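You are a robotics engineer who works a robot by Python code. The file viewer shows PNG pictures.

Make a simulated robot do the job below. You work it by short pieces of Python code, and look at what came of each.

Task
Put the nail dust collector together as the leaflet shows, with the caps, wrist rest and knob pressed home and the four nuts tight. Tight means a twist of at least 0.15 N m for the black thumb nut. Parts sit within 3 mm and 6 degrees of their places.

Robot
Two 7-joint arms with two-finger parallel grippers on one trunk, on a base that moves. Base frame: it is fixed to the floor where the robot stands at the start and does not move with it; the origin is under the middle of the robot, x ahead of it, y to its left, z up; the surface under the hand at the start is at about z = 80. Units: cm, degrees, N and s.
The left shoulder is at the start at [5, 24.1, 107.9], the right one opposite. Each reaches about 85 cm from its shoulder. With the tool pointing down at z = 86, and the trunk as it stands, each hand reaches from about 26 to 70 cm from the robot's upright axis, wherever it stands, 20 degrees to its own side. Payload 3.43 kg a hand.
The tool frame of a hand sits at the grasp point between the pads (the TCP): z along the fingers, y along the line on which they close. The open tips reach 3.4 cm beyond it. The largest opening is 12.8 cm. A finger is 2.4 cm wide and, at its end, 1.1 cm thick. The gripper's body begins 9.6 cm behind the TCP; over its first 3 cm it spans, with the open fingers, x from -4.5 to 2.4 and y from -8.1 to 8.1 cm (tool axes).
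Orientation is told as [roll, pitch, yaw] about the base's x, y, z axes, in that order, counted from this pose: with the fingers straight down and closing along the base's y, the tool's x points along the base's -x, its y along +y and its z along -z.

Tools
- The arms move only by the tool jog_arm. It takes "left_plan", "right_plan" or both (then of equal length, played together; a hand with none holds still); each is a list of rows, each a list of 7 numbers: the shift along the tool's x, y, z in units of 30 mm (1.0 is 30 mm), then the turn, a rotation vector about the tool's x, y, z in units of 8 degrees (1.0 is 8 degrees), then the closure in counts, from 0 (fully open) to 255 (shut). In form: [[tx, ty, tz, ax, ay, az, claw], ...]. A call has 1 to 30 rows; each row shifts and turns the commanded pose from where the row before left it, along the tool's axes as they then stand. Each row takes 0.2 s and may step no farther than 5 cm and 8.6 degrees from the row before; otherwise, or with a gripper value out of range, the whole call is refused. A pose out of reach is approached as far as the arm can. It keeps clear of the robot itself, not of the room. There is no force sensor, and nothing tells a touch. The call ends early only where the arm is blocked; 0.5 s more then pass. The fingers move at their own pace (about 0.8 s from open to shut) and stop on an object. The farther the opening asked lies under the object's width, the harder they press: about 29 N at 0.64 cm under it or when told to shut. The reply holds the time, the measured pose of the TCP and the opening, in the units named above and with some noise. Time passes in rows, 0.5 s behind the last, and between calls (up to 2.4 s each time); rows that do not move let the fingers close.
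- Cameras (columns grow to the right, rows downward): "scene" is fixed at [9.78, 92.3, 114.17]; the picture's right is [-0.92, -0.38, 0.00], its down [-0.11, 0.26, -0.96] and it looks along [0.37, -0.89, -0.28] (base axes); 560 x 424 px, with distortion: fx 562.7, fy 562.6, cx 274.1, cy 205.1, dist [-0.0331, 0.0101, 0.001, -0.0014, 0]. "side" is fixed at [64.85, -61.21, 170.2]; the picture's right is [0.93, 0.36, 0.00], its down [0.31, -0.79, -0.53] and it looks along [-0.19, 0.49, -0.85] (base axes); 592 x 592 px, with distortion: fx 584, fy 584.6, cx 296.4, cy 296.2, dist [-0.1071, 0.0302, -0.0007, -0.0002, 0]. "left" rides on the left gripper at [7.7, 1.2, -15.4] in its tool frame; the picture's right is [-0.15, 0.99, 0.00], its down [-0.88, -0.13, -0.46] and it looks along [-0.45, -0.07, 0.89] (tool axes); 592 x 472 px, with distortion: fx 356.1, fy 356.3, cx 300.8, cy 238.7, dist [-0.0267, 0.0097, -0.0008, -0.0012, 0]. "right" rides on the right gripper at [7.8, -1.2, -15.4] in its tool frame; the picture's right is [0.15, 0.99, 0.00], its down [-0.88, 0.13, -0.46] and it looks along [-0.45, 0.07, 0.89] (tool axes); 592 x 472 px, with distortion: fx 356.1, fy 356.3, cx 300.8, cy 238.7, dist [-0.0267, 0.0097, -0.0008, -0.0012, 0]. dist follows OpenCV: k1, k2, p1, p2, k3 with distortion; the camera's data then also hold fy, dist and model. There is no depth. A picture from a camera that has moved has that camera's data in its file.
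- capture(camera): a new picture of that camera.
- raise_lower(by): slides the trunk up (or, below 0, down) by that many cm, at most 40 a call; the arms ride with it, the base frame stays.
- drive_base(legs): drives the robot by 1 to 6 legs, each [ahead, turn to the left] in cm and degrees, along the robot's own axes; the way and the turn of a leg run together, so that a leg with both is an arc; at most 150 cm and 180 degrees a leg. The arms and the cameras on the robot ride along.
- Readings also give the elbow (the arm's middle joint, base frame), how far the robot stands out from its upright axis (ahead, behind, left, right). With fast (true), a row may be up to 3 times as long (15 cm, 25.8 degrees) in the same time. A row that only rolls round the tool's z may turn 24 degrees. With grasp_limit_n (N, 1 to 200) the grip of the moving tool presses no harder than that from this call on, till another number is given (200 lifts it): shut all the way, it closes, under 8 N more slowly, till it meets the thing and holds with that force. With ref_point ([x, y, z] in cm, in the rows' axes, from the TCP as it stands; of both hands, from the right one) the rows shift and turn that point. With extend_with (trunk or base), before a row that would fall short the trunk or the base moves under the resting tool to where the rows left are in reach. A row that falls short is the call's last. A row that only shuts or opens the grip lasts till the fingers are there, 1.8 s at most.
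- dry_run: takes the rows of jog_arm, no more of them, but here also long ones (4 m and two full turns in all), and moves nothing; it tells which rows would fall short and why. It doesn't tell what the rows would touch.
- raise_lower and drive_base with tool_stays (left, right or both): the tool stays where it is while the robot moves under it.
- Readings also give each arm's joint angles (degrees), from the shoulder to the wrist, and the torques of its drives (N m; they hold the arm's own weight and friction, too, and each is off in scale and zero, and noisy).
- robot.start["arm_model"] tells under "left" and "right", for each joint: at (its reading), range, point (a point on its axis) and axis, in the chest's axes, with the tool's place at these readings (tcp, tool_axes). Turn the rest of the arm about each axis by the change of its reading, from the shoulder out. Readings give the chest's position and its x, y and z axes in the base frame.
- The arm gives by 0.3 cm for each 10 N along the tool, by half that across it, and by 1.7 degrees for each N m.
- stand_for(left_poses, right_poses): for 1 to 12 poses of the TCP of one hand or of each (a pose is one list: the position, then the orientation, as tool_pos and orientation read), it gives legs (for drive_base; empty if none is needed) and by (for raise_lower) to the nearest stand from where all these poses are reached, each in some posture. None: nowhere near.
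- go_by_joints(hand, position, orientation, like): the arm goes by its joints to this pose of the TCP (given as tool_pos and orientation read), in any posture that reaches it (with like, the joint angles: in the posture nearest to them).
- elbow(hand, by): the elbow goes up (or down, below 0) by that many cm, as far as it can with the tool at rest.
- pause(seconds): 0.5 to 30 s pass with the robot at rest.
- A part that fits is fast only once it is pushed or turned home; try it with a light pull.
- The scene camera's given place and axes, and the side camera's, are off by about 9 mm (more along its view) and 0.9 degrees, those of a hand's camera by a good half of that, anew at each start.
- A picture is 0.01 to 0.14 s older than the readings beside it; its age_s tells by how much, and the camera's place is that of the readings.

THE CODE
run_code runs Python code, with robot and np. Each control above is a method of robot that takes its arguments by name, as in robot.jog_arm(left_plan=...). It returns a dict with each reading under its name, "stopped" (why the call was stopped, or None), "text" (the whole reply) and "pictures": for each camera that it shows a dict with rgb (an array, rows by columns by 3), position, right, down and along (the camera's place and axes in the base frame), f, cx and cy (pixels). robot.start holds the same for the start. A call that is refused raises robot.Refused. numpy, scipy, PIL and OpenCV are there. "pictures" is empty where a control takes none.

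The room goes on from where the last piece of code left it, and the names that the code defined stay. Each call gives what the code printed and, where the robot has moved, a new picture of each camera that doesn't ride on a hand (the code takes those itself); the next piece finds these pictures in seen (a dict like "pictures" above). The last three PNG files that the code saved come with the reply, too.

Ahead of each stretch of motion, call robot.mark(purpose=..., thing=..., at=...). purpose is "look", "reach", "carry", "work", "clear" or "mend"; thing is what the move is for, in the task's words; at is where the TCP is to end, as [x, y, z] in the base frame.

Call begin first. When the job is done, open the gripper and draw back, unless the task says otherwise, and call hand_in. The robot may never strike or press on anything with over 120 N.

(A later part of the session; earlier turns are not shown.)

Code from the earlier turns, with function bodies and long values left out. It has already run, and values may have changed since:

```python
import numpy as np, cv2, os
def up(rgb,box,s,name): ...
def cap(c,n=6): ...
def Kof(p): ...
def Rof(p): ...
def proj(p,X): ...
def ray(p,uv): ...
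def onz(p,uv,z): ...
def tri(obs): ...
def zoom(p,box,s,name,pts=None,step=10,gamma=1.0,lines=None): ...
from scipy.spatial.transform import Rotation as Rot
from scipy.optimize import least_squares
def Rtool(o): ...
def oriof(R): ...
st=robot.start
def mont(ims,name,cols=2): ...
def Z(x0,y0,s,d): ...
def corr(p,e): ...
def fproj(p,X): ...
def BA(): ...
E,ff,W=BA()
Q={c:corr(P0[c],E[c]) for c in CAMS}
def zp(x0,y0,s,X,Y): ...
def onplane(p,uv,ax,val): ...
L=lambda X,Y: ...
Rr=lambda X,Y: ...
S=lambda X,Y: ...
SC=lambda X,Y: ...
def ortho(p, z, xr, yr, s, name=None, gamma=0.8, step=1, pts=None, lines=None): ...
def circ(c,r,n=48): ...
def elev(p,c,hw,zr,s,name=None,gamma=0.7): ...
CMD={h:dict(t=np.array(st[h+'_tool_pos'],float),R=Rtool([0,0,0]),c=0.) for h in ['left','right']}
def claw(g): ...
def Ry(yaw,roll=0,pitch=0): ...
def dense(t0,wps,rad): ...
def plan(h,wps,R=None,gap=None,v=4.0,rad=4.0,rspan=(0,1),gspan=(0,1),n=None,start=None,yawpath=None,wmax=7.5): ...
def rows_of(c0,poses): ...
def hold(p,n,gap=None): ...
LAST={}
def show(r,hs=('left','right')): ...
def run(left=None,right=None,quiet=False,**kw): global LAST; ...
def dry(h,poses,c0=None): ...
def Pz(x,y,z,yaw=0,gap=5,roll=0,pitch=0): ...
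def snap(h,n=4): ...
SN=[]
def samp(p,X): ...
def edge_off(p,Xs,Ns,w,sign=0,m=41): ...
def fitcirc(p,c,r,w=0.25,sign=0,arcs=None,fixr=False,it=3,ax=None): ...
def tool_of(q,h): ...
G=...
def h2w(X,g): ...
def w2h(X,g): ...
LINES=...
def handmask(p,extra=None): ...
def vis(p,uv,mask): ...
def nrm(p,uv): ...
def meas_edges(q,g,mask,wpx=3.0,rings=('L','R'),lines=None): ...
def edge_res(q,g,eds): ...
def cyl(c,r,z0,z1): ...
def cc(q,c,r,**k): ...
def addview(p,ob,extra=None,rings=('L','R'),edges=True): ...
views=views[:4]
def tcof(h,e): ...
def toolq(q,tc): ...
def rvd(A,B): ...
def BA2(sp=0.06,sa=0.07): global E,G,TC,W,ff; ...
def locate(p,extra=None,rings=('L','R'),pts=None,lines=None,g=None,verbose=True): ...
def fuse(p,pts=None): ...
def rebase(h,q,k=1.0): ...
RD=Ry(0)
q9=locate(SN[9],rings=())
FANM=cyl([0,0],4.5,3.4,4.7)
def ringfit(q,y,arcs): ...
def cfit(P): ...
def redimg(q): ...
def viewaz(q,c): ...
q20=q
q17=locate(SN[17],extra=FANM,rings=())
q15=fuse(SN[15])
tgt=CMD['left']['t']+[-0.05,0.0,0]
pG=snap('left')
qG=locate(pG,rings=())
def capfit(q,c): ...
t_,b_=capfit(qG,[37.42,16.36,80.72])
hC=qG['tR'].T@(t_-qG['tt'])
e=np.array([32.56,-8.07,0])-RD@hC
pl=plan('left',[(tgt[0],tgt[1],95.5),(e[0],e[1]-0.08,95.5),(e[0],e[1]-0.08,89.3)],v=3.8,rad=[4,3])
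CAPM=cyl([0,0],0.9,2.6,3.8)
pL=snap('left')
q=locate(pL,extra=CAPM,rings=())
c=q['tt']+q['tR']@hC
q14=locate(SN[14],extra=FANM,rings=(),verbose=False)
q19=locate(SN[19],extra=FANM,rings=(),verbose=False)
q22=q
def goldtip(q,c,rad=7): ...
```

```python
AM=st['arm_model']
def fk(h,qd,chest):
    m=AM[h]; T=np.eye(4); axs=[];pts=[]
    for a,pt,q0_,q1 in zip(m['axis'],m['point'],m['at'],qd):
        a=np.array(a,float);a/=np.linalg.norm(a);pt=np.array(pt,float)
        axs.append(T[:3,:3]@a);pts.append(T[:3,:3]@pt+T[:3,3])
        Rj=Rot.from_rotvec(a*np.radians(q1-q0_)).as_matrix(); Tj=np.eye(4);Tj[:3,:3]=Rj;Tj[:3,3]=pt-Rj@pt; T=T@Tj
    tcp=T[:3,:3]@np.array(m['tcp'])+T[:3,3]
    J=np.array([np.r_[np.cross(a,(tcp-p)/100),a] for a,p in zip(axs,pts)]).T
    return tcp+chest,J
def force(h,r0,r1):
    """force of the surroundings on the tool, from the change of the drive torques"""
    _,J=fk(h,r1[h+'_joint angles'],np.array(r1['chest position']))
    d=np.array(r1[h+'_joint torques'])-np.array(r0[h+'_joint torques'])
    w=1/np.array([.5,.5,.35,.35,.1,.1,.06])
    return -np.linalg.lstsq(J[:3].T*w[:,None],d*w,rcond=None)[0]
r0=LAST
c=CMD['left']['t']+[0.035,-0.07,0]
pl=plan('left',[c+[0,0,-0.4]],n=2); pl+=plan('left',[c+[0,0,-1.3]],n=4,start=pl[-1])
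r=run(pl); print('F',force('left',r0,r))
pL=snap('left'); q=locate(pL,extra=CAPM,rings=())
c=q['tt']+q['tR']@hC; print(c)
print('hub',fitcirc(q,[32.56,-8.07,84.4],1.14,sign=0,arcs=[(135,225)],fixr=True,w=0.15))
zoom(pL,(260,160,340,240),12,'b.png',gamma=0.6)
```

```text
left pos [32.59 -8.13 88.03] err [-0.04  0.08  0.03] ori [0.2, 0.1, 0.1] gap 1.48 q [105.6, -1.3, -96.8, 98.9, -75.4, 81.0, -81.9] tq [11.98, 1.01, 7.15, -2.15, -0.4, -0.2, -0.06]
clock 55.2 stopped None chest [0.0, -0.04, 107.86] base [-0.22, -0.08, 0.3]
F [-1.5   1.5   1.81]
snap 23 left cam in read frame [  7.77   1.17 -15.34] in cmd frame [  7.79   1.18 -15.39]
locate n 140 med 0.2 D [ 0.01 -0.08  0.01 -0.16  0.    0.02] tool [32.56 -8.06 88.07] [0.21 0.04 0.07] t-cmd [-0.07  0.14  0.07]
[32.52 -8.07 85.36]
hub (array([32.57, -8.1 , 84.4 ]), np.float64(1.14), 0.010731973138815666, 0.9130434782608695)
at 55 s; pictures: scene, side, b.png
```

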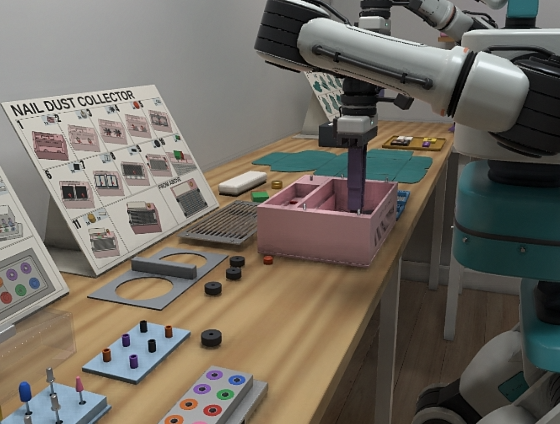

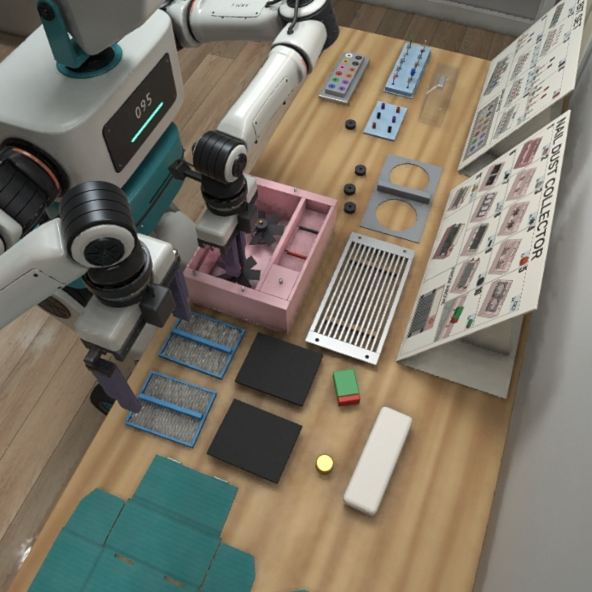

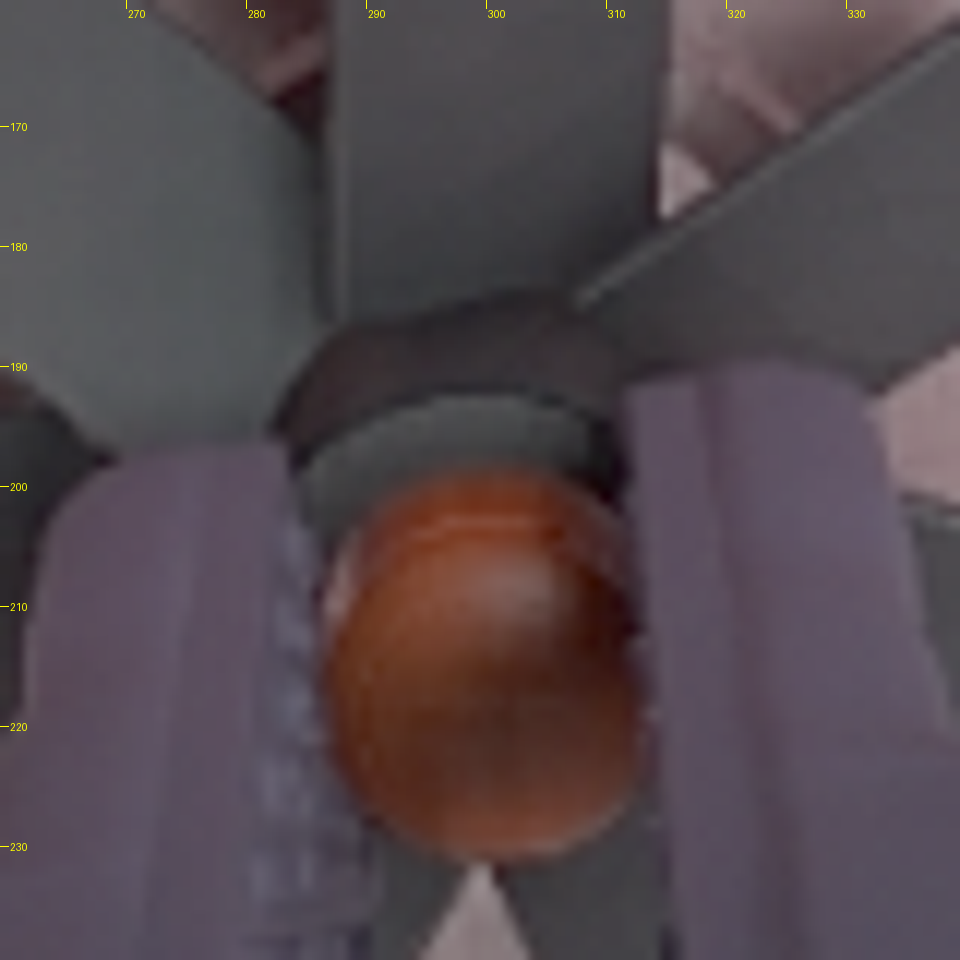

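```python
robot.mark(purpose='work',thing='first cap',at=[32.56,-8.06,87.9])
zc=CMD['left']['t'].copy()
r=run(plan('left',[zc+[0,0,-0.8]],n=4)); print('F',force('left',r0,r))
pP=snap('left'); q=locate(pP,extra=CAPM,rings=())
c=q['tt']+q['tR']@hC; print(c)
print('hub',fitcirc(q,[32.56,-8.07,84.4],1.14,sign=0,arcs=[(135,225)],fixr=True,w=0.15))
zoom(pP,(260,160,340,240),12,'b.png',gamma=0.6)
```

```text
left pos [32.6  -8.14 87.99] err [-0.03  0.07  0.79] ori [0.2, 0.0, 0.1] gap 1.48 q [105.4, -1.4, -96.8, 98.7, -75.6, 81.0, -81.9] tq [7.75, -1.25, 1.89, -0.9, -0.72, -1.3, 0.08]
clock 56.2 stopped None chest [-0.15, 0.13, 107.77] base [-0.22, -0.08, 0.3]
F [-2.23  6.01 21.5 ]
snap 24 left cam in read frame [  7.77   1.28 -15.27] in cmd frame [  7.8    1.28 -16.06]
locate n 139 med 0.21 D [-0.11 -0.03 -0.04 -0.12  0.07 -0.04] tool [32.58 -8.09 88.02] [ 0.2  -0.06  0.08] t-cmd [-0.04  0.12  0.82]
[32.55 -8.09 85.31]
hub (array([32.58, -8.11, 84.4 ]), np.float64(1.14), 0.011672467956707712, 0.9565217391304348)
at 56 s; pictures: scene, side, b.png
```

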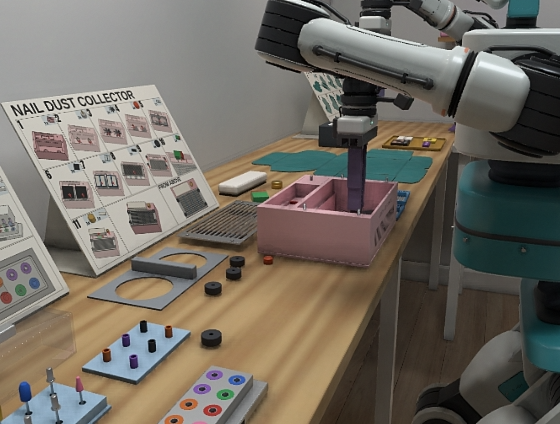

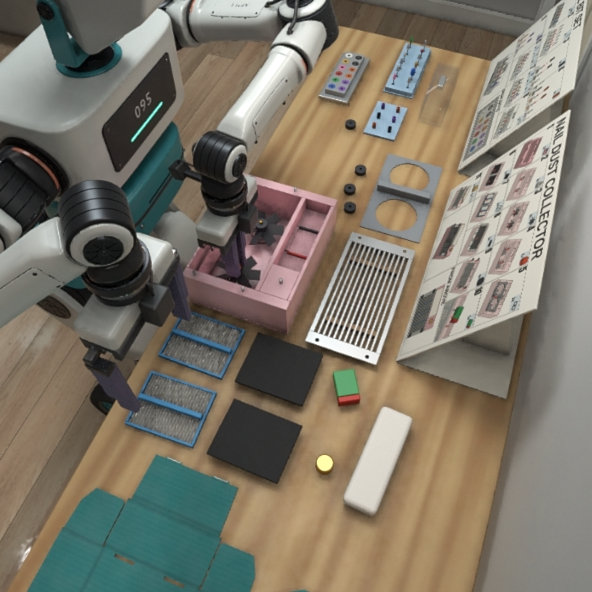

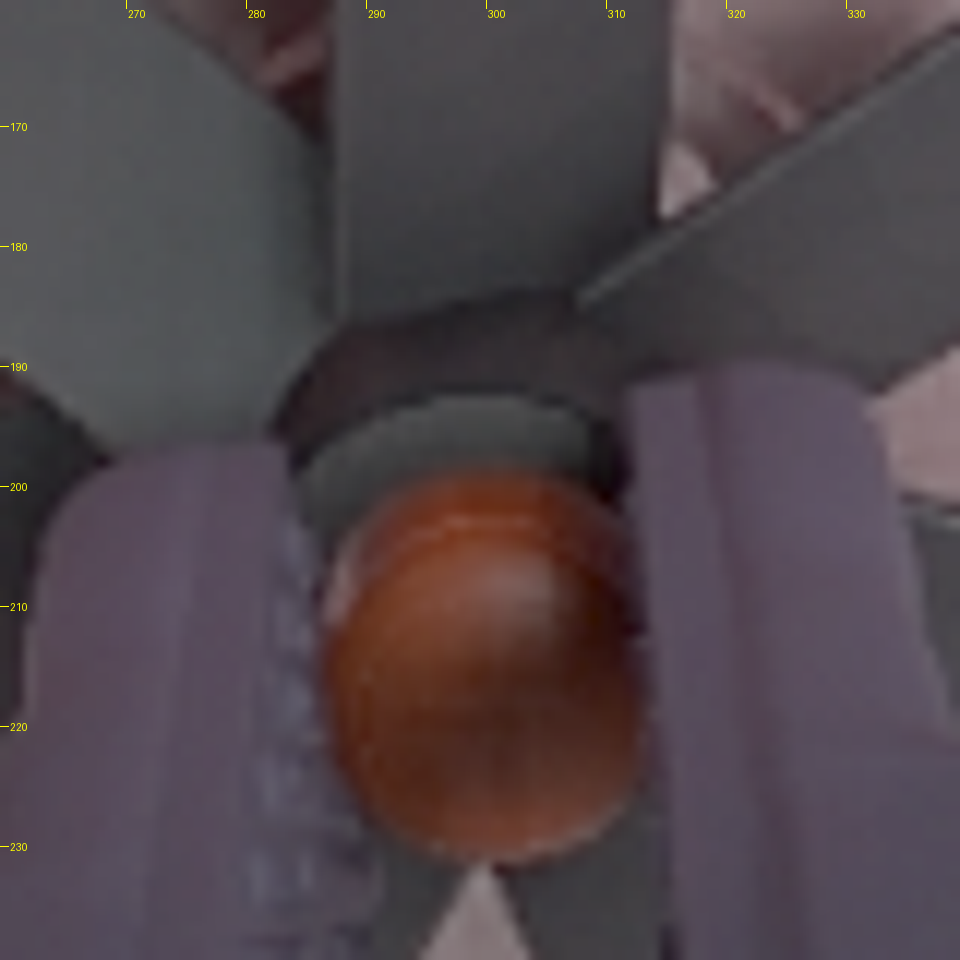

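```python
r=run(plan('left',[zc+[0,0,0.4]],n=4)); print('F',force('left',r0,r))
pU=snap('left'); q=locate(pU,extra=CAPM,rings=())
def diffim(a,b,box,s):
    d=np.abs(a['rgb'].astype(float)-b['rgb']).max(2); return zoom(np.repeat(np.clip(d*6,0,255)[...,None],3,2).astype(np.uint8),box,s,None)
box=(220,120,380,280)
mont([zoom(pP,box,4,None,gamma=0.6),zoom(pU,box,4,None,gamma=0.6),diffim(pP,pU,box,4),diffim(pP,pU,(0,0,592,472),1.08)],'a.png')
```

```text
left pos [32.55 -8.17 88.3 ] err [-0.08  0.04 -0.1 ] ori [0.4, 0.1, 0.1] gap 1.48 q [105.7, -1.5, -96.5, 98.5, -75.1, 81.5, -82.0] tq [14.12, 1.09, 8.81, -1.49, -0.3, -0.43, 0.04]
clock 57.4 stopped None chest [0.03, 0.0, 107.76] base [-0.22, -0.08, 0.3]
F [-0.69  2.24 -3.34]
snap 25 left cam in read frame [  7.78   1.06 -15.39] in cmd frame [  7.83   0.98 -15.31]
locate n 165 med 0.18 D [ 0.12 -0.05  0.09 -0.09 -0.    0.04] tool [32.6  -8.1  88.32] [0.44 0.05 0.09] t-cmd [-0.03  0.1  -0.08]
at 57 s; pictures: scene, side, a.png
```

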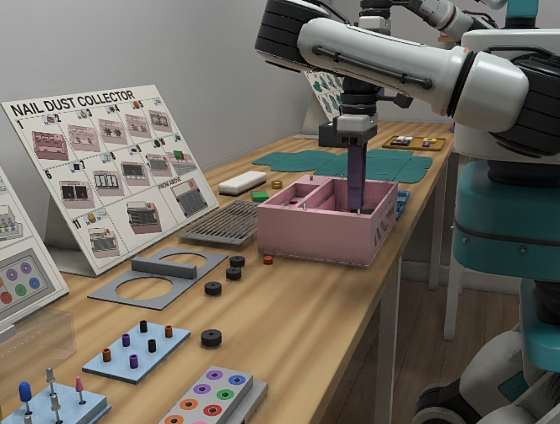

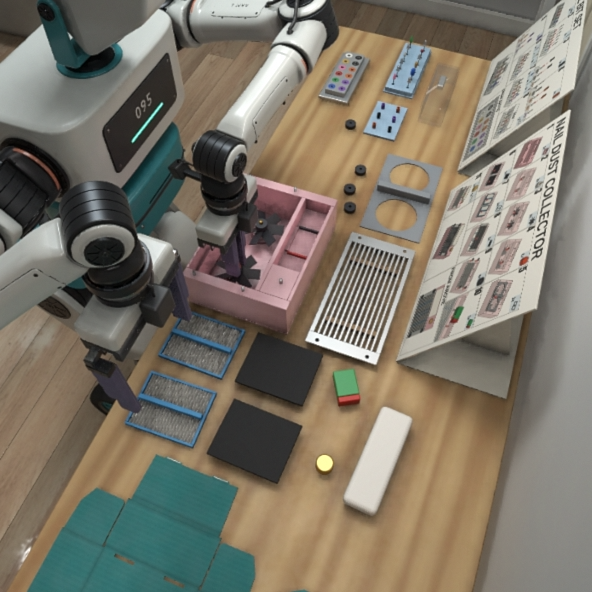

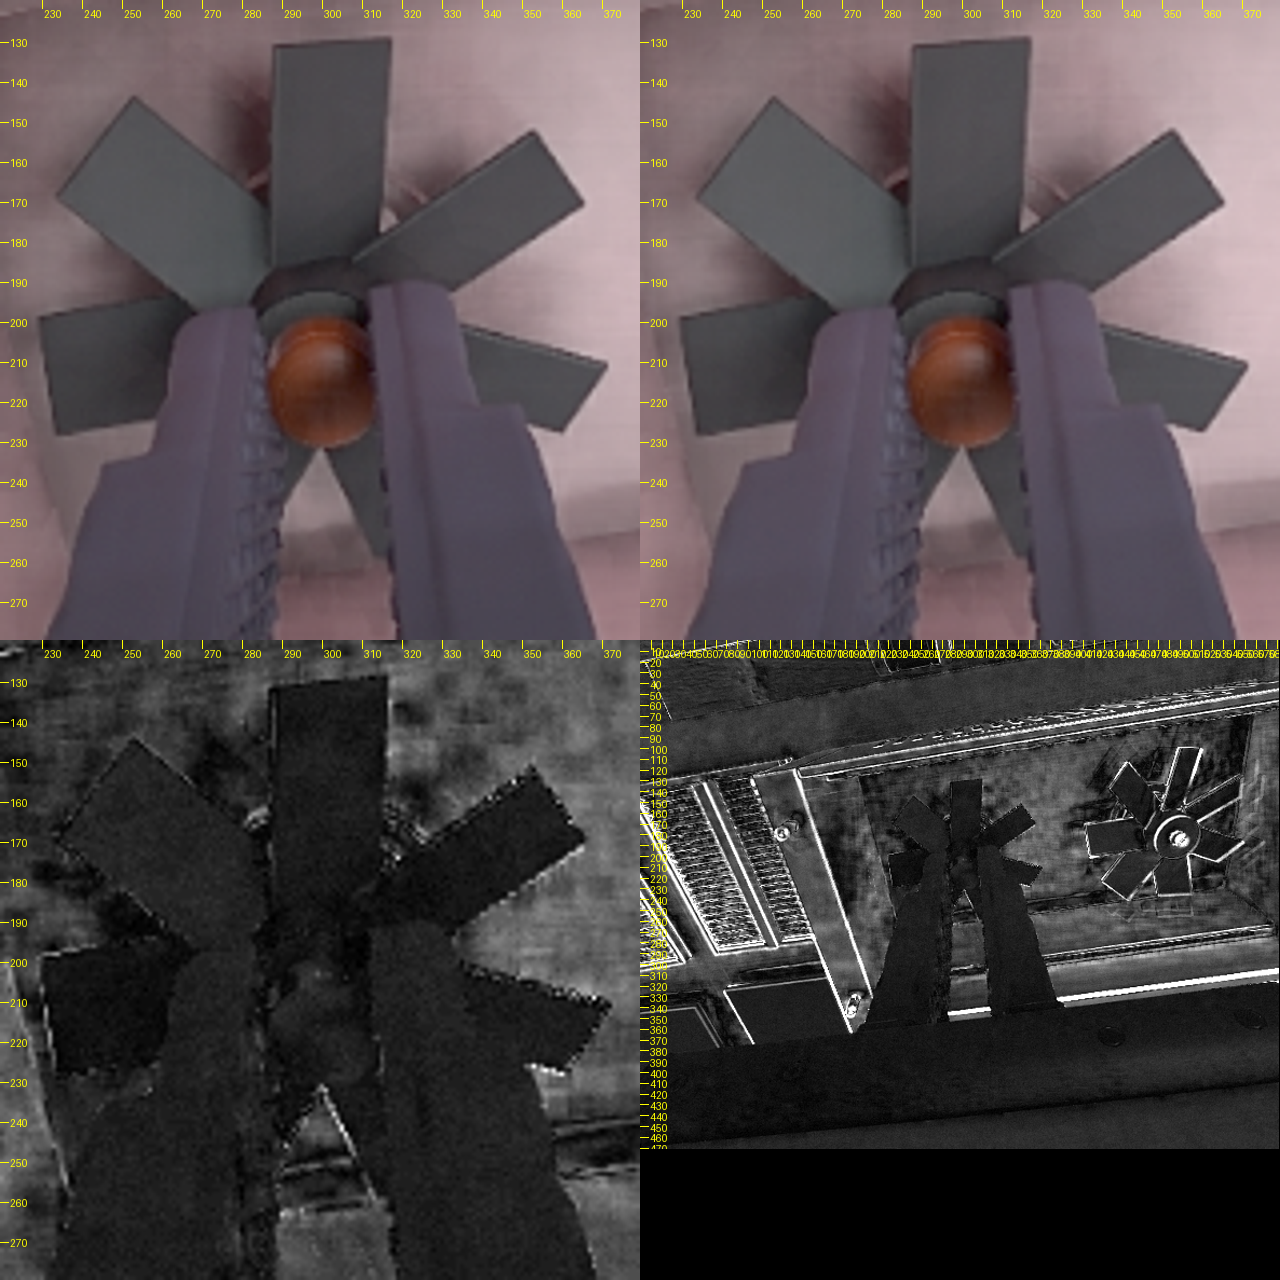

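```python
pl=plan('left',[zc+[0,0,-0.08]],n=2); pl+=hold(pl[-1],1,gap=3.0)
run(pl,quiet=True)
robot.mark(purpose='reach',thing='second cap',at=[41.96,13.12,83.55])
c=CMD['left']['t']
pl=plan('left',[(c[0],c[1],95.5),(41.98,13.1,95.5),(41.98,13.1,85.8)],R=Ry(90),v=3.6,rad=[3.5,3],rspan=(0.12,0.78))
print(len(pl),dry('left',pl))
r=run(pl)
pL=snap('left'); q=locate(pL,rings=())
t_,b_=capfit(q,[41.96,13.12,80.72]); print(t_-q['tt'])
zoom(pL,(0,0,592,472),2,'a.png',step=50,pts=fproj(q,np.array(list(W.values()))))
```

```text
25 every row is in reach
left pos [41.97 13.04 85.65] err [-0.01 -0.06 -0.15] ori [0.2, 0.0, 90.1] gap 2.96 q [109.9, 34.0, -111.2, 109.1, -77.2, 75.7, -19.6] tq [13.47, -1.18, 7.64, -1.28, 0.01, -0.02, 0.0]
clock 63.7 stopped None chest [0.03, -0.01, 107.72] base [-0.22, -0.08, 0.3]
snap 26 left cam in read frame [  7.64   1.25 -15.33] in cmd frame [  7.7    1.19 -15.18]
locate n 68 med 0.23 D [ 0.02 -0.18 -0.04 -0.04 -0.05  0.  ] tool [41.82 13.02 85.66] [ 0.13 -0.02 90.11] t-cmd [-0.16 -0.08 -0.14]
cap top (array([41.79, 13.13, 80.72]), np.float64(0.805), 0.006458073233902523, 0.9666666666666667) 
    bottom (array([41.87, 13.06, 79.87]), np.float64(0.755), 9.576673619450718e-09, 0.03333333333333333)
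[-0.03  0.1  -4.94]
at 64 s; pictures: scene, side, a.png
```

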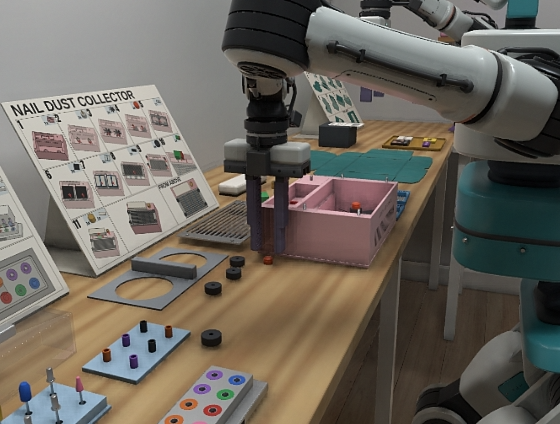

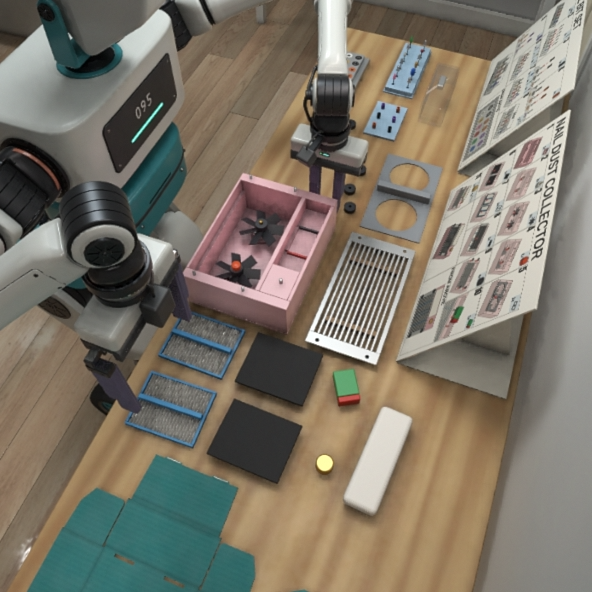

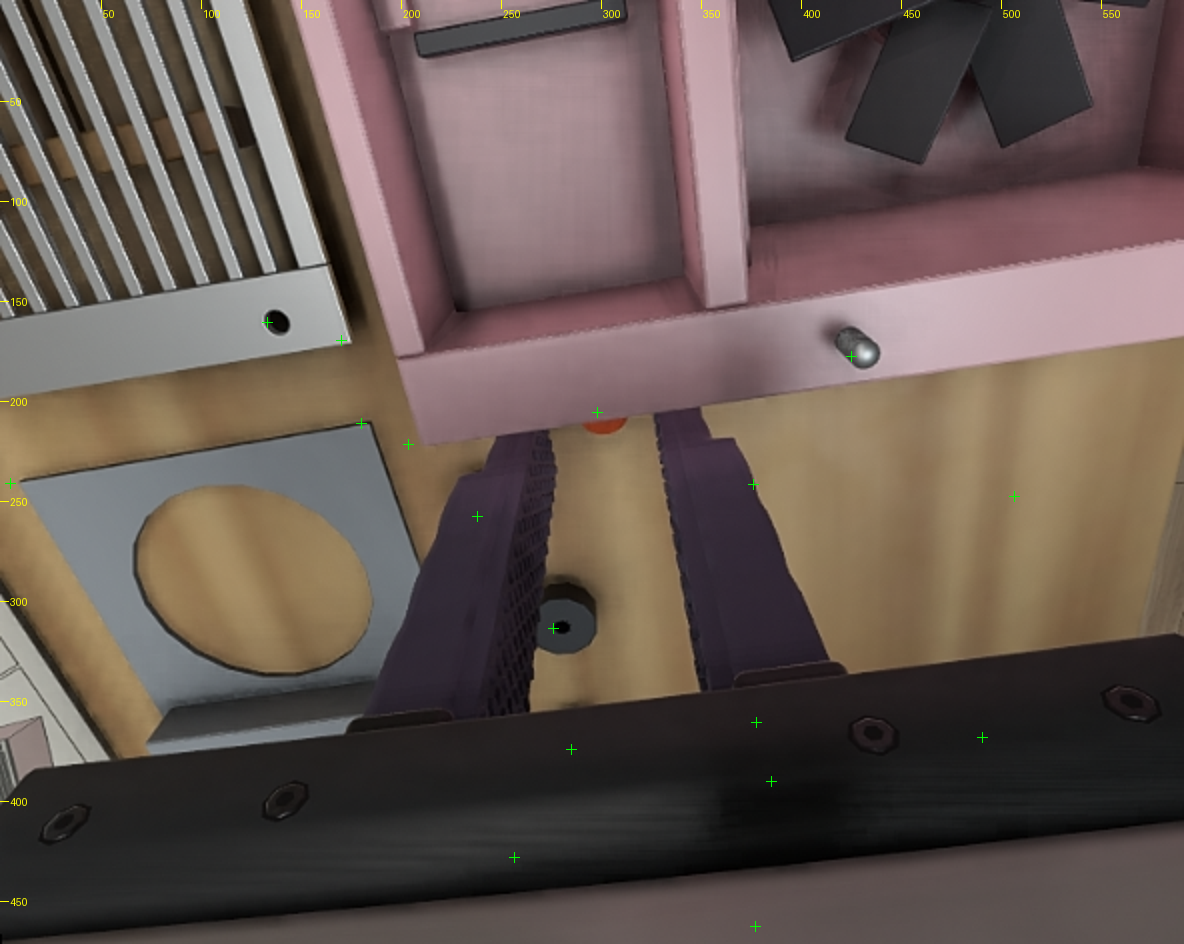

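```python
pts=[(W['Gnl'],zp(0,0,2,277,322)),(W['N2'],zp(0,0,2,562,627)),(W['Hfl'],zp(0,0,2,423,444)),(W['SHnr'],zp(0,0,2,371,422)),(W['SHfr'],zp(0,0,2,20,481))]
def locate(p,extra=None,rings=(),pts=None,lines=None,g=None,verbose=True,sp=0.12,sa=0.08,D0=None):
    """camera pose from the housing's edges, held loosely near the readings"""
    h=p['cam']; g=g or G; mask=handmask(p,extra); best=None
    def solve(D,ws):
        for w in ws:
            eds=meas_edges(corr(p,E[h]+D),g,mask,w,rings,lines) if w else []
            def res(D):
                q=corr(p,E[h]+D); R,t=tool_of(q,h)
                r=[np.arcsinh(edge_res(q,g,eds)/0.3)*0.6,D/np.array([sp]*3+[sa]*3),(t-p['rt'])/sp,rvd(R,p['rR'])/sa]
                if pts: r+=[(fproj(q,X)[0]-uv)/(0.5) for X,uv in pts]
                return np.concatenate(r)
            D=least_squares(res,D,loss='soft_l1',f_scale=1.5).x
        return D,eds
    D=np.zeros(6) if D0 is None else D0
    if pts: D,_=solve(D,[0])
    D,eds=solve(D,[9,5,2.5])
    q=corr(p,E[h]+D); R,t=tool_of(q,h); e=edge_res(q,g,eds)
    q['tR'],q['tt'],q['eds'],q['D']=R,t,eds,D
    if verbose: print('locate n',len(e),'med',np.median(np.abs(e)).round(2) if len(e) else None,'D',D,'tool',t,oriof(R),'t-cmd',t-p['cmd']['t'],'t-read',t-p['rt'])
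    return q
def overlay(q,name,s=2,box=(0,0,592,472),extra=[],gamma=1):
    g=G;Ls=[]
    for ax,k,lo,hi,sg in LINES:
        X=np.zeros((30,3));X[:,ax]=g[k];X[:,1-ax]=np.linspace(g[lo],g[hi],30);X[:,2]=g['zt'];X=h2w(X,g)
        X=X[((X-q['position'])@q['along'])>5]
        if len(X)>1: Ls.append(fproj(q,X))
    return zoom(q,box,s,name,step=50 if s<4 else 10,lines=Ls+[fproj(q,e) for e in extra],gamma=gamma)
q=locate(pL,pts=pts); print([(fproj(q,X)[0]-uv).round(1) for X,uv in pts])
q2=locate(pL)
t_,b_=capfit(q,[41.96,13.12,80.72]); print(t_-q['tt'])
overlay(q,'a.png')
for i in(0,2,9,17):
    qq=views[4]['q'] if i==0 else views[5]['q'] if i==2 else q9 if i==9 else Q['left']
    a=viewaz(qq,[41.96,13.12]); print(i,fitcirc(qq,[41.96,13.12,80.72],0.805,arcs=[(a-60,a+60)],w=0.2,fixr=True))
```

```text
locate n 104 med 0.35 D [-0.24 -0.18 -0.07  0.03 -0.02 -0.02] tool [42.08 12.99 85.7 ] [ 0.1  -0.08 90.07] t-cmd [ 0.1  -0.11 -0.1 ] t-read [ 0.11 -0.05  0.05]
[array([ 0.4, -0.2]), array([-0.5,  0.4]), array([-0.2,  0. ]), array([-0.5,  0.6]), array([-0.1,  1. ])]
locate n 104 med 0.36 D [-0.26 -0.18 -0.04 -0.03 -0.06 -0.06] tool [42.09 12.99 85.67] [ 0.16 -0.03 90.06] t-cmd [ 0.11 -0.11 -0.13] t-read [ 0.12 -0.05  0.02]
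cap top (array([42.06, 13.11, 80.72]), np.float64(0.805), 0.005804922497220905, 0.967741935483871) 
    bottom (array([41.84, 13.31, 79.87]), np.float64(0.755), 0.02289471454592506, 0.2)
[-0.02  0.12 -4.98]
0 (array([42.02, 13.14, 80.72]), np.float64(0.805), 0.005494346273920488, 1.0)
2 (array([41.99, 13.15, 80.72]), np.float64(0.805), 0.00505659308240306, 1.0)
9 (array([41.97, 13.13, 80.72]), np.float64(0.805), 0.0060064578225345645, 0.9666666666666667)
17 (array([42.03, 13.08, 80.72]), np.float64(0.805), 0.005345255177255248, 1.0)
at 64 s; pictures: a.png
```

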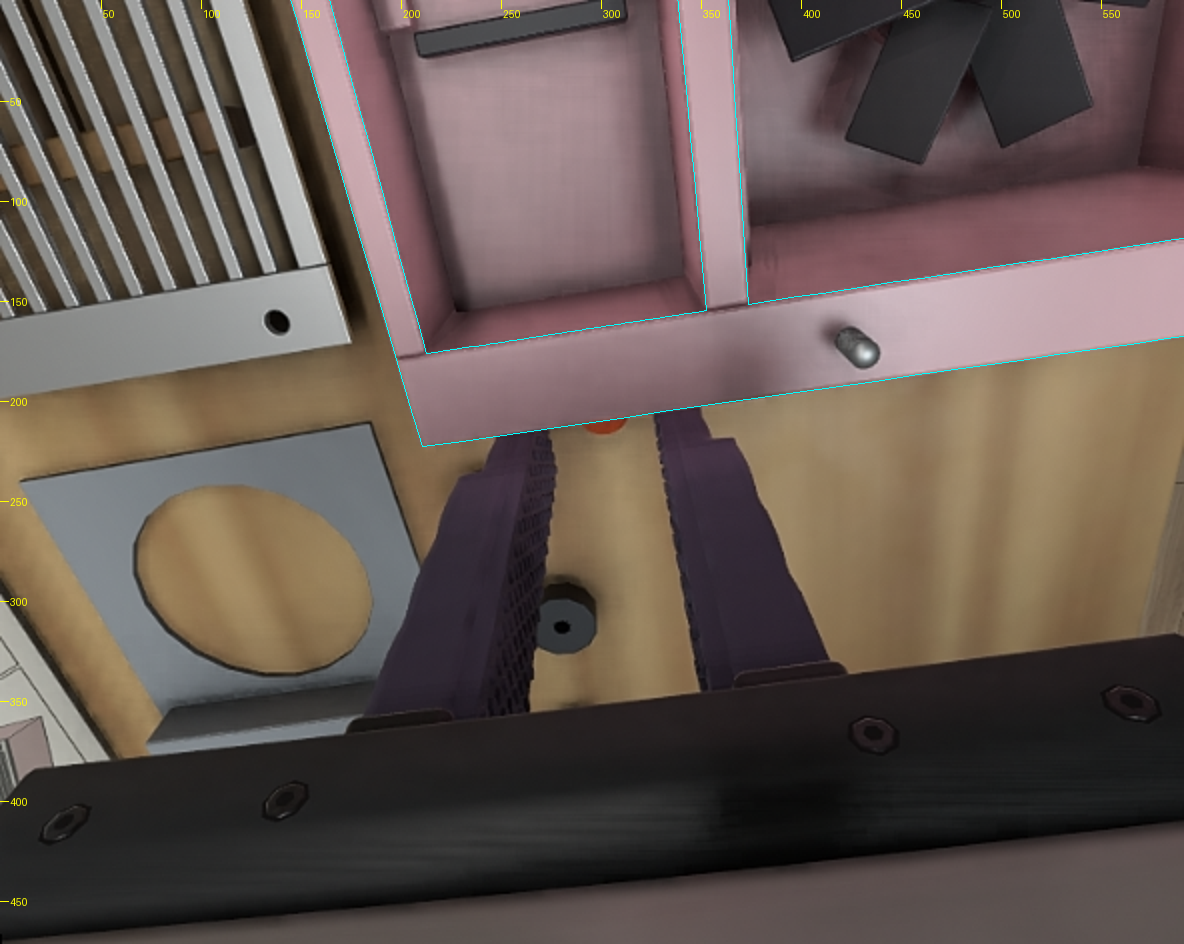

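```python
tgt=CMD['left']['t']+[-0.04,0.12,0]; tgt[2]=83.6
pl=plan('left',[tgt],v=1.2); pl+=hold(pl[-1],1,gap=0)
r=run(pl)
pG=snap('left'); qG=locate(pG)
hC=qG['tR'].T@(np.array([42.02,13.12,80.72])-qG['tt']); print(hC)
robot.mark(purpose='carry',thing='second cap',at=[32.58,3.02,88.1])
pl=plan('left',[(tgt[0],tgt[1],95.5),(32.62,2.95,95.5),(32.62,2.95,89.3)],R=RD,v=3.6,rad=[2.5,3],rspan=(0.27,0.88),wmax=8.2)
print(len(pl))
r=run(pl); r0=r
pL=snap('left'); q=locate(pL,extra=CAPM)
c=q['tt']+q['tR']@np.array([0,0,hC[2]]); t_,b_=capfit(q,c); print(q['tR'].T@(t_-q['tt']))
print('hub',fitcirc(q,[32.66,3.08,84.4],1.14,sign=0,arcs=[(125,235)],fixr=True,w=0.15))
overlay(q,'a.png')
zoom(pL,(260,160,340,240),12,'b.png',gamma=0.6,lines=[fproj(q,circ([32.66,3.08,84.4],1.14)),fproj(q,circ(t_,0.805)),fproj(q,circ(t_-[0,0,.85],0.78))])
```

```text
left pos [42.   13.18 83.49] err [ 0.06 -0.04 -0.11] ori [0.3, 0.0, 90.1] gap 1.5 q [107.6, 34.0, -112.5, 109.4, -79.8, 73.7, -18.9] tq [13.74, -0.3, 7.73, -1.03, 0.03, 0.05, 0.04]
clock 65.4 stopped None chest [0.03, -0.01, 107.72] base [-0.22, -0.08, 0.3]
snap 27 left cam in read frame [  7.74   1.28 -15.3 ] in cmd frame [  7.78   1.13 -15.2 ]
code14:29: RuntimeWarning: invalid value encountered in cast
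  ii=np.clip(np.round(uv).astype(int),0,[Wd-1,H-1]); return ok&~mask[ii[:,1],ii[:,0]]
locate n 90 med 0.36 D [-0.15 -0.1   0.02 -0.   -0.05 -0.07] tool [41.97 13.14 83.47] [ 0.27 -0.01 90.13] t-cmd [ 0.03 -0.08 -0.13] t-read [-0.03 -0.04 -0.02]
[ 0.02 -0.06  2.75]
24
left pos [32.65  2.89 89.14] err [ 0.03 -0.06 -0.16] ori [0.1, 0.1, -0.1] gap 1.5 q [107.4, 19.7, -97.2, 117.3, -75.9, 81.7, -84.5] tq [12.46, 1.21, 6.75, -1.42, 0.09, -0.01, 0.0]
clock 70.6 stopped None chest [0.02, -0.05, 107.91] base [-0.22, -0.08, 0.3]
snap 28 left cam in read frame [  7.82   1.18 -15.3 ] in cmd frame [  7.76   1.11 -15.16]
locate n 209 med 0.17 D [ 0.01  0.   -0.05 -0.15  0.02  0.04] tool [32.62  3.   89.22] [ 0.19  0.07 -0.05] t-cmd [-0.    0.05 -0.08] t-read [-0.03  0.11  0.08]
cap top (array([32.58,  3.03, 86.47]), np.float64(0.805), 0.0086292601167723, 0.9666666666666667) 
    bottom (array([32.45,  3.07, 85.62]), np.float64(0.755), 0.011469592383178344, 0.9333333333333333)
[0.04 0.02 2.75]
hub (array([32.67,  3.08, 84.4 ]), np.float64(1.14), 0.008296944503819095, 0.9285714285714286)
at 71 s; pictures: scene, side, a.png, b.png
```

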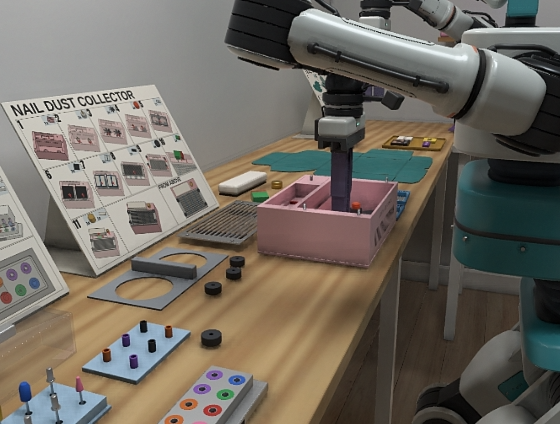

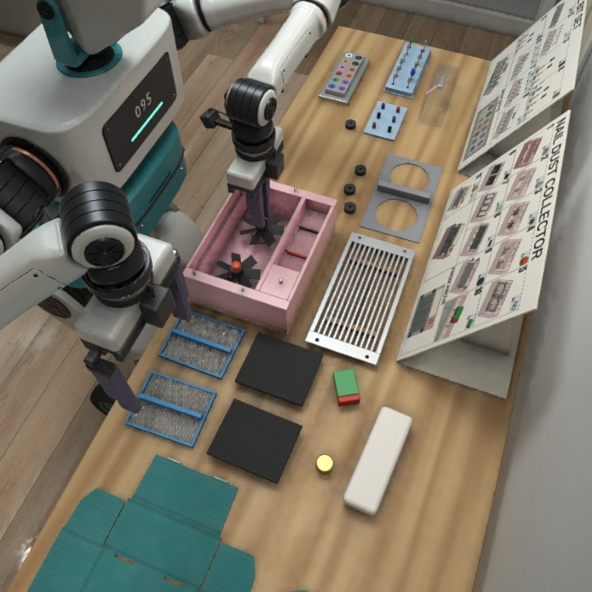

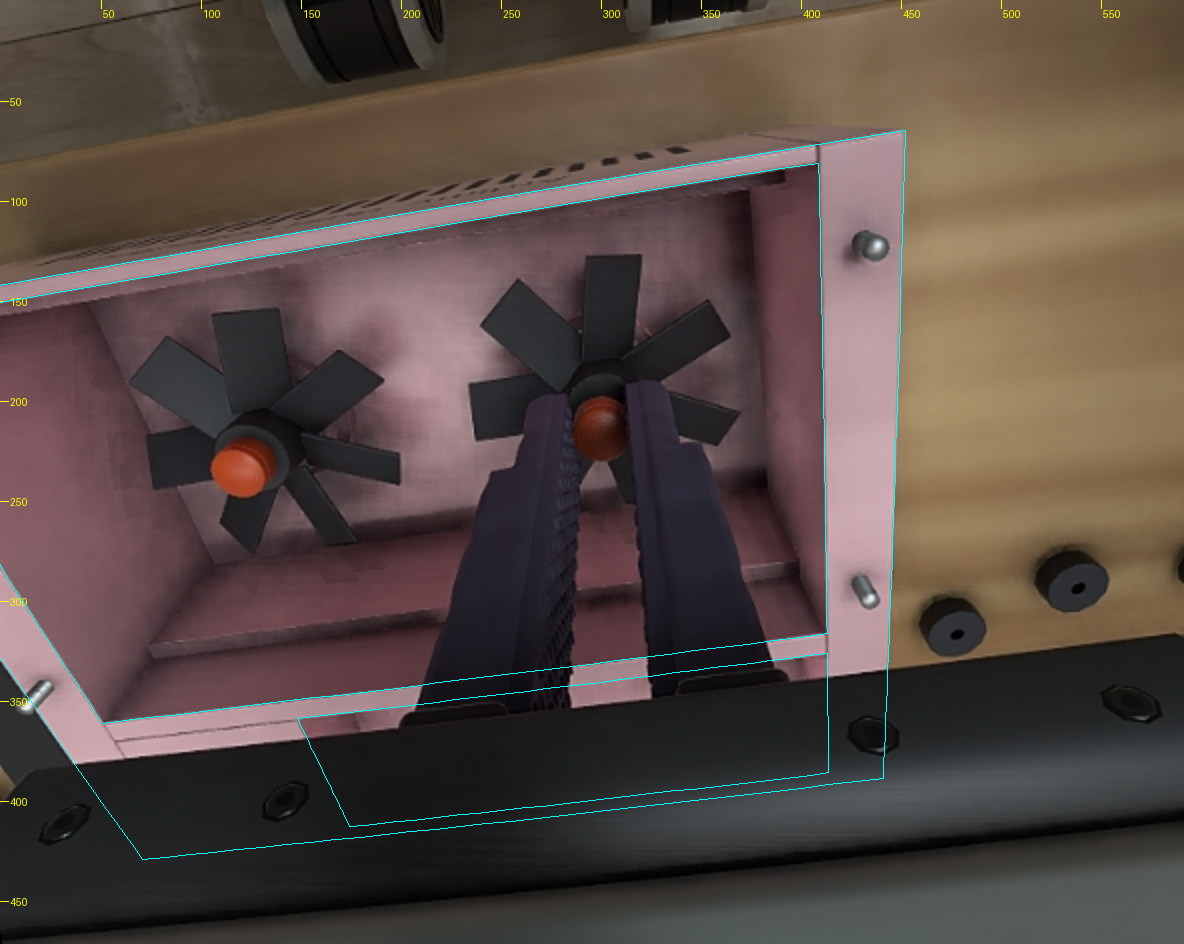

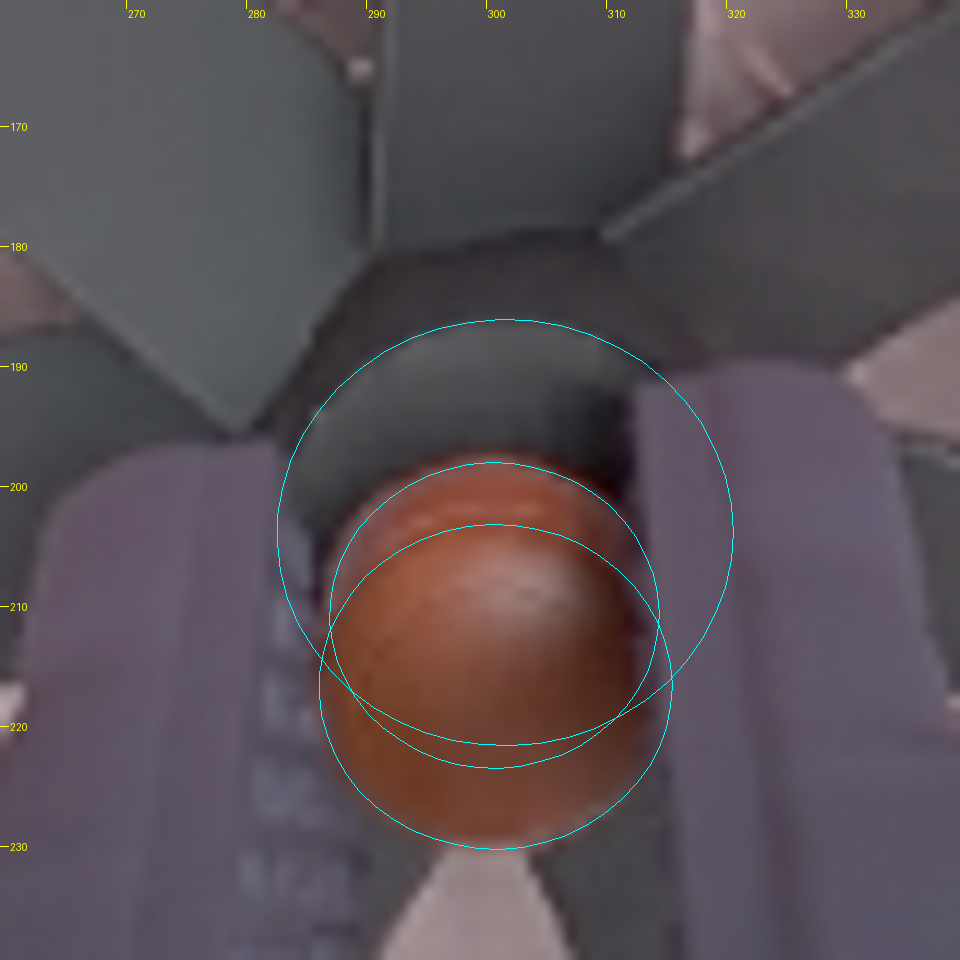

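```python
c=CMD['left']['t']+[0.04,0.03,0]
pl=plan('left',[c+[0,0,-0.4]],n=2); pl+=plan('left',[c+[0,0,-1.25]],n=4,start=pl[-1])
r=run(pl); F=force('left',r0,r); print('F',F)
pL=snap('left'); q=locate(pL,extra=CAPM); zb=q['tt'][2]-2.75-0.85; print('cap bottom',zb)
if zb<84.62:
    robot.mark(purpose='work',thing='second cap',at=[32.6,3.03,88.0])
    zc=CMD['left']['t'].copy()
    r=run(plan('left',[zc+[0,0,-0.8]],n=4)); print('F',force('left',r0,r))
    pP=snap('left'); q=locate(pP,extra=CAPM); print('cap bottom',q['tt'][2]-3.6)
    r=run(plan('left',[zc+[0,0,0.38]],n=4)); print('F',force('left',r0,r))
    pU=snap('left'); q=locate(pU,extra=CAPM)
    mont([zoom(pP,box,4,None,gamma=0.6),zoom(pU,box,4,None,gamma=0.6),diffim(pP,pU,box,4),diffim(pP,pU,(0,0,592,472),1.08)],'a.png')
```

```text
left pos [32.7   2.93 88.11] err [ 0.04 -0.05  0.06] ori [0.0, 0.1, 0.0] gap 1.5 q [106.3, 19.6, -98.2, 117.5, -77.4, 80.9, -84.2] tq [11.98, 0.45, 6.8, -1.24, -0.24, -0.02, 0.02]
clock 72.2 stopped None chest [-0.0, -0.05, 107.91] base [-0.22, -0.08, 0.3]
F [-1.03  0.38  1.37]
snap 29 left cam in read frame [  7.84   1.2  -15.36] in cmd frame [  7.77   1.15 -15.43]
locate n 157 med 0.18 D [-0.06 -0.01  0.03 -0.07  0.07  0.03] tool [32.67  3.01 88.17] [0.21 0.04 0.  ] t-cmd [0.01 0.03 0.12] t-read [-0.03  0.08  0.06]
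cap bottom 84.57245674492266
left pos [32.64  2.9  87.9 ] err [-0.02 -0.08  0.65] ori [0.2, -0.4, 0.1] gap 1.51 q [106.1, 19.5, -98.3, 117.5, -77.9, 80.8, -84.0] tq [7.22, -0.74, 2.58, 0.0, -0.26, -0.81, 0.07]
clock 73.2 stopped None chest [-0.13, -0.05, 108.04] base [-0.22, -0.08, 0.3]
F [-0.81  3.55 18.81]
snap 30 left cam in read frame [  7.75   1.24 -15.46] in cmd frame [  7.88   1.09 -16.06]
locate n 157 med 0.16 D [-0.03 -0.01 -0.   -0.01 -0.02  0.03] tool [32.66  2.98 88.09] [ 0.23 -0.4  -0.01] t-cmd [ 0.   -0.    0.84] t-read [0.02 0.08 0.19]
cap bottom 84.48717552033779
left pos [32.65  3.06 88.36] err [-0.01  0.08 -0.07] ori [0.1, 0.0, 0.0] gap 1.5 q [106.3, 19.6, -97.8, 117.4, -77.2, 81.3, -84.3] tq [13.64, 0.48, 7.5, -1.59, 0.05, 0.16, 0.01]
clock 74.3 stopped None chest [0.01, 0.11, 108.07] base [-0.22, -0.08, 0.3]
F [-0.11 -0.54 -3.17]
snap 31 left cam in read frame [  7.65   1.11 -15.25] in cmd frame [  7.66   1.16 -15.18]
locate n 183 med 0.19 D [-0.07 -0.05 -0.08 -0.09  0.07  0.03] tool [32.71  3.01 88.39] [ 0.17 -0.02 -0.02] t-cmd [ 0.05  0.03 -0.04] t-read [ 0.06 -0.05  0.03]
at 74 s; pictures: scene, side, a.png
```

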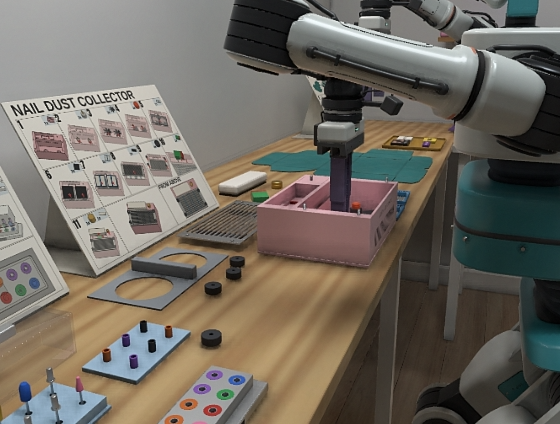

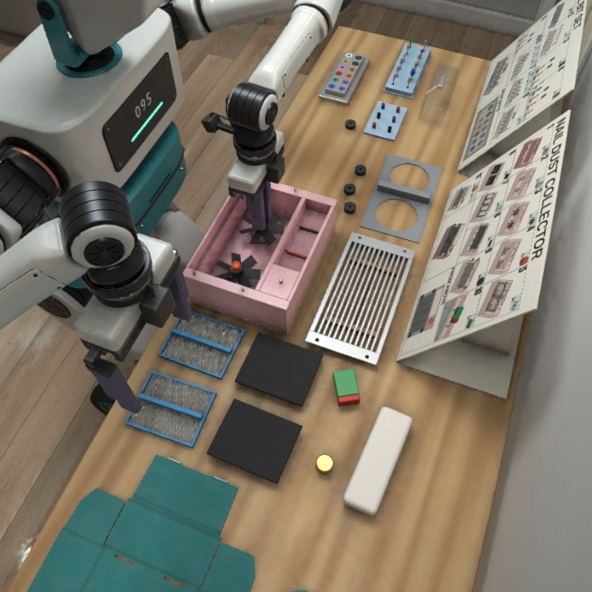

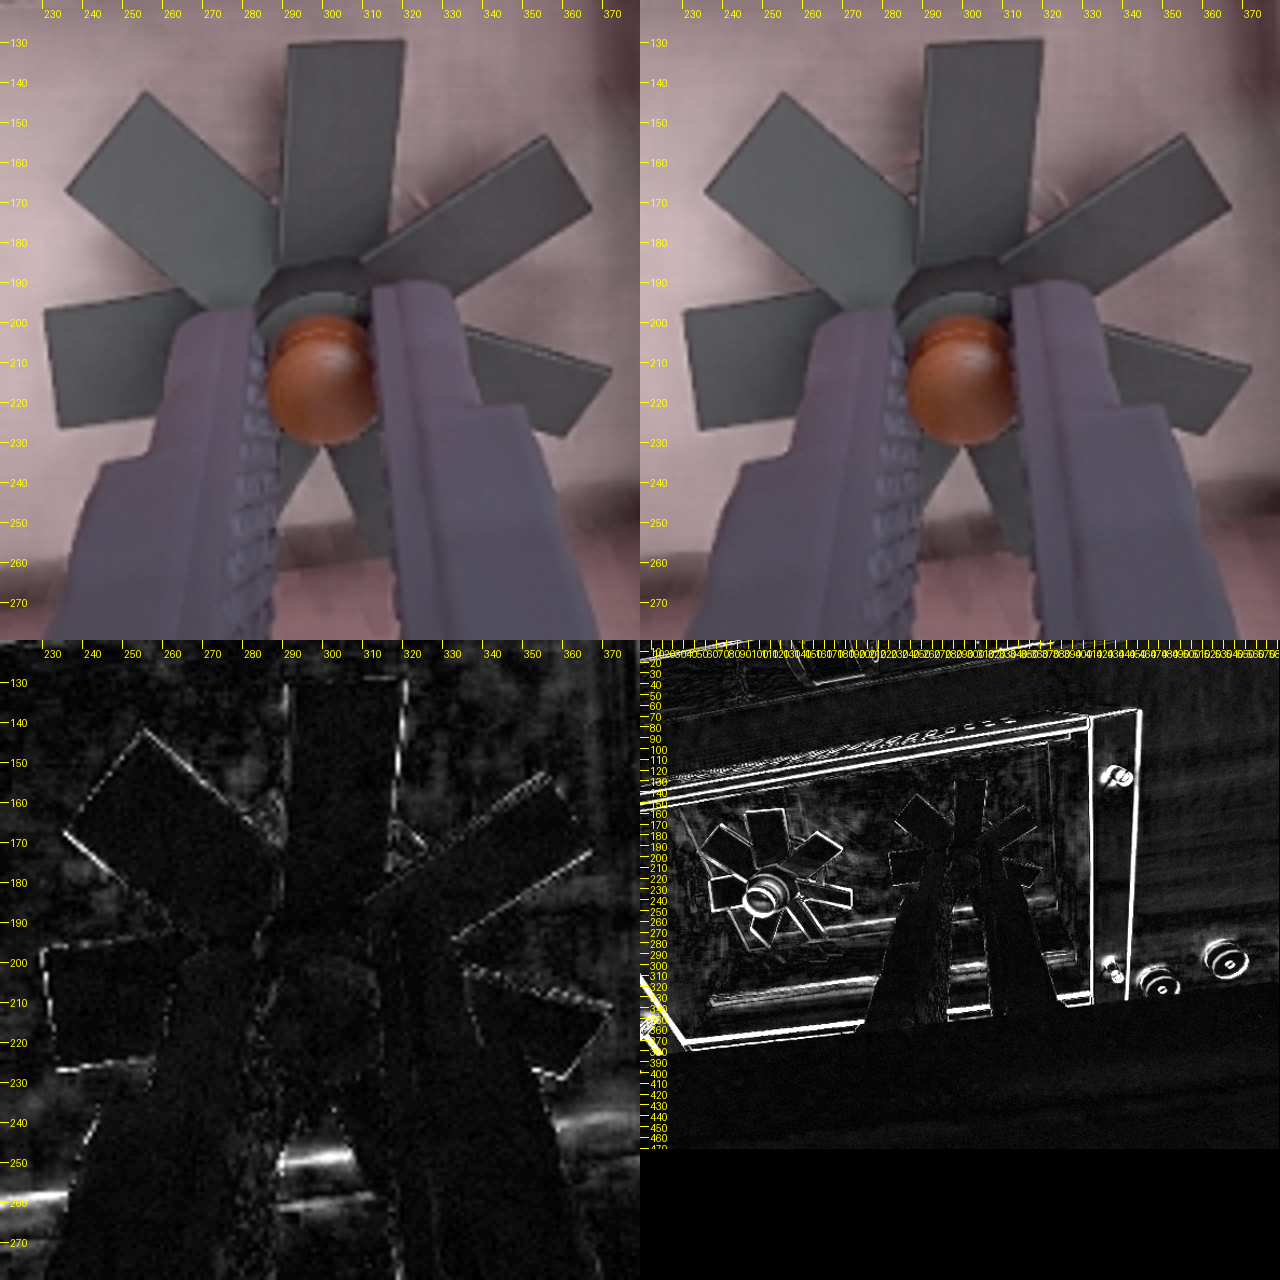

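```python
pl=plan('left',[zc+[0,0,-0.06]],n=2); pl+=hold(pl[-1],1,gap=3.0)
run(pl,quiet=True)
robot.mark(purpose='reach',thing='grey shroud plate',at=[55.33,23.67,83.9])
c=CMD['left']['t']
pl=plan('left',[(c[0],c[1],95.5),(55.33,23.67,95.5),(55.33,23.67,87)],R=Ry(0.86),v=4.2,rad=[3.5,6])
r=run(pl)
pL=snap('left'); q=fuse(pL)
zoom(pL,(0,0,592,472),2,'a.png',step=50,pts=fproj(q,np.array(list(W.values()))))
ortho(q,80.05,(47,64),(11,36),46,'b.png')
```

```text
left pos [55.41 23.62 86.64] err [ 0.08 -0.05 -0.36] ori [-0.1, 0.1, 0.9] gap 3.02 q [99.0, 36.4, -100.3, 76.0, -81.7, 87.0, -140.3] tq [16.0, 0.01, 7.61, -0.85, 0.0, -0.03, 0.0]
clock 78.4 stopped None chest [0.01, 0.11, 108.02] base [-0.22, -0.08, 0.3]
snap 32 left cam in read frame [  7.78   1.29 -15.52] in cmd frame [  7.67   1.27 -15.17]
fuse tool [55.42 23.72 86.79] [-0.1   0.06  0.9 ] t-cmd [ 0.09  0.05 -0.21]
at 78 s; pictures: scene, side, a.png, b.png
```

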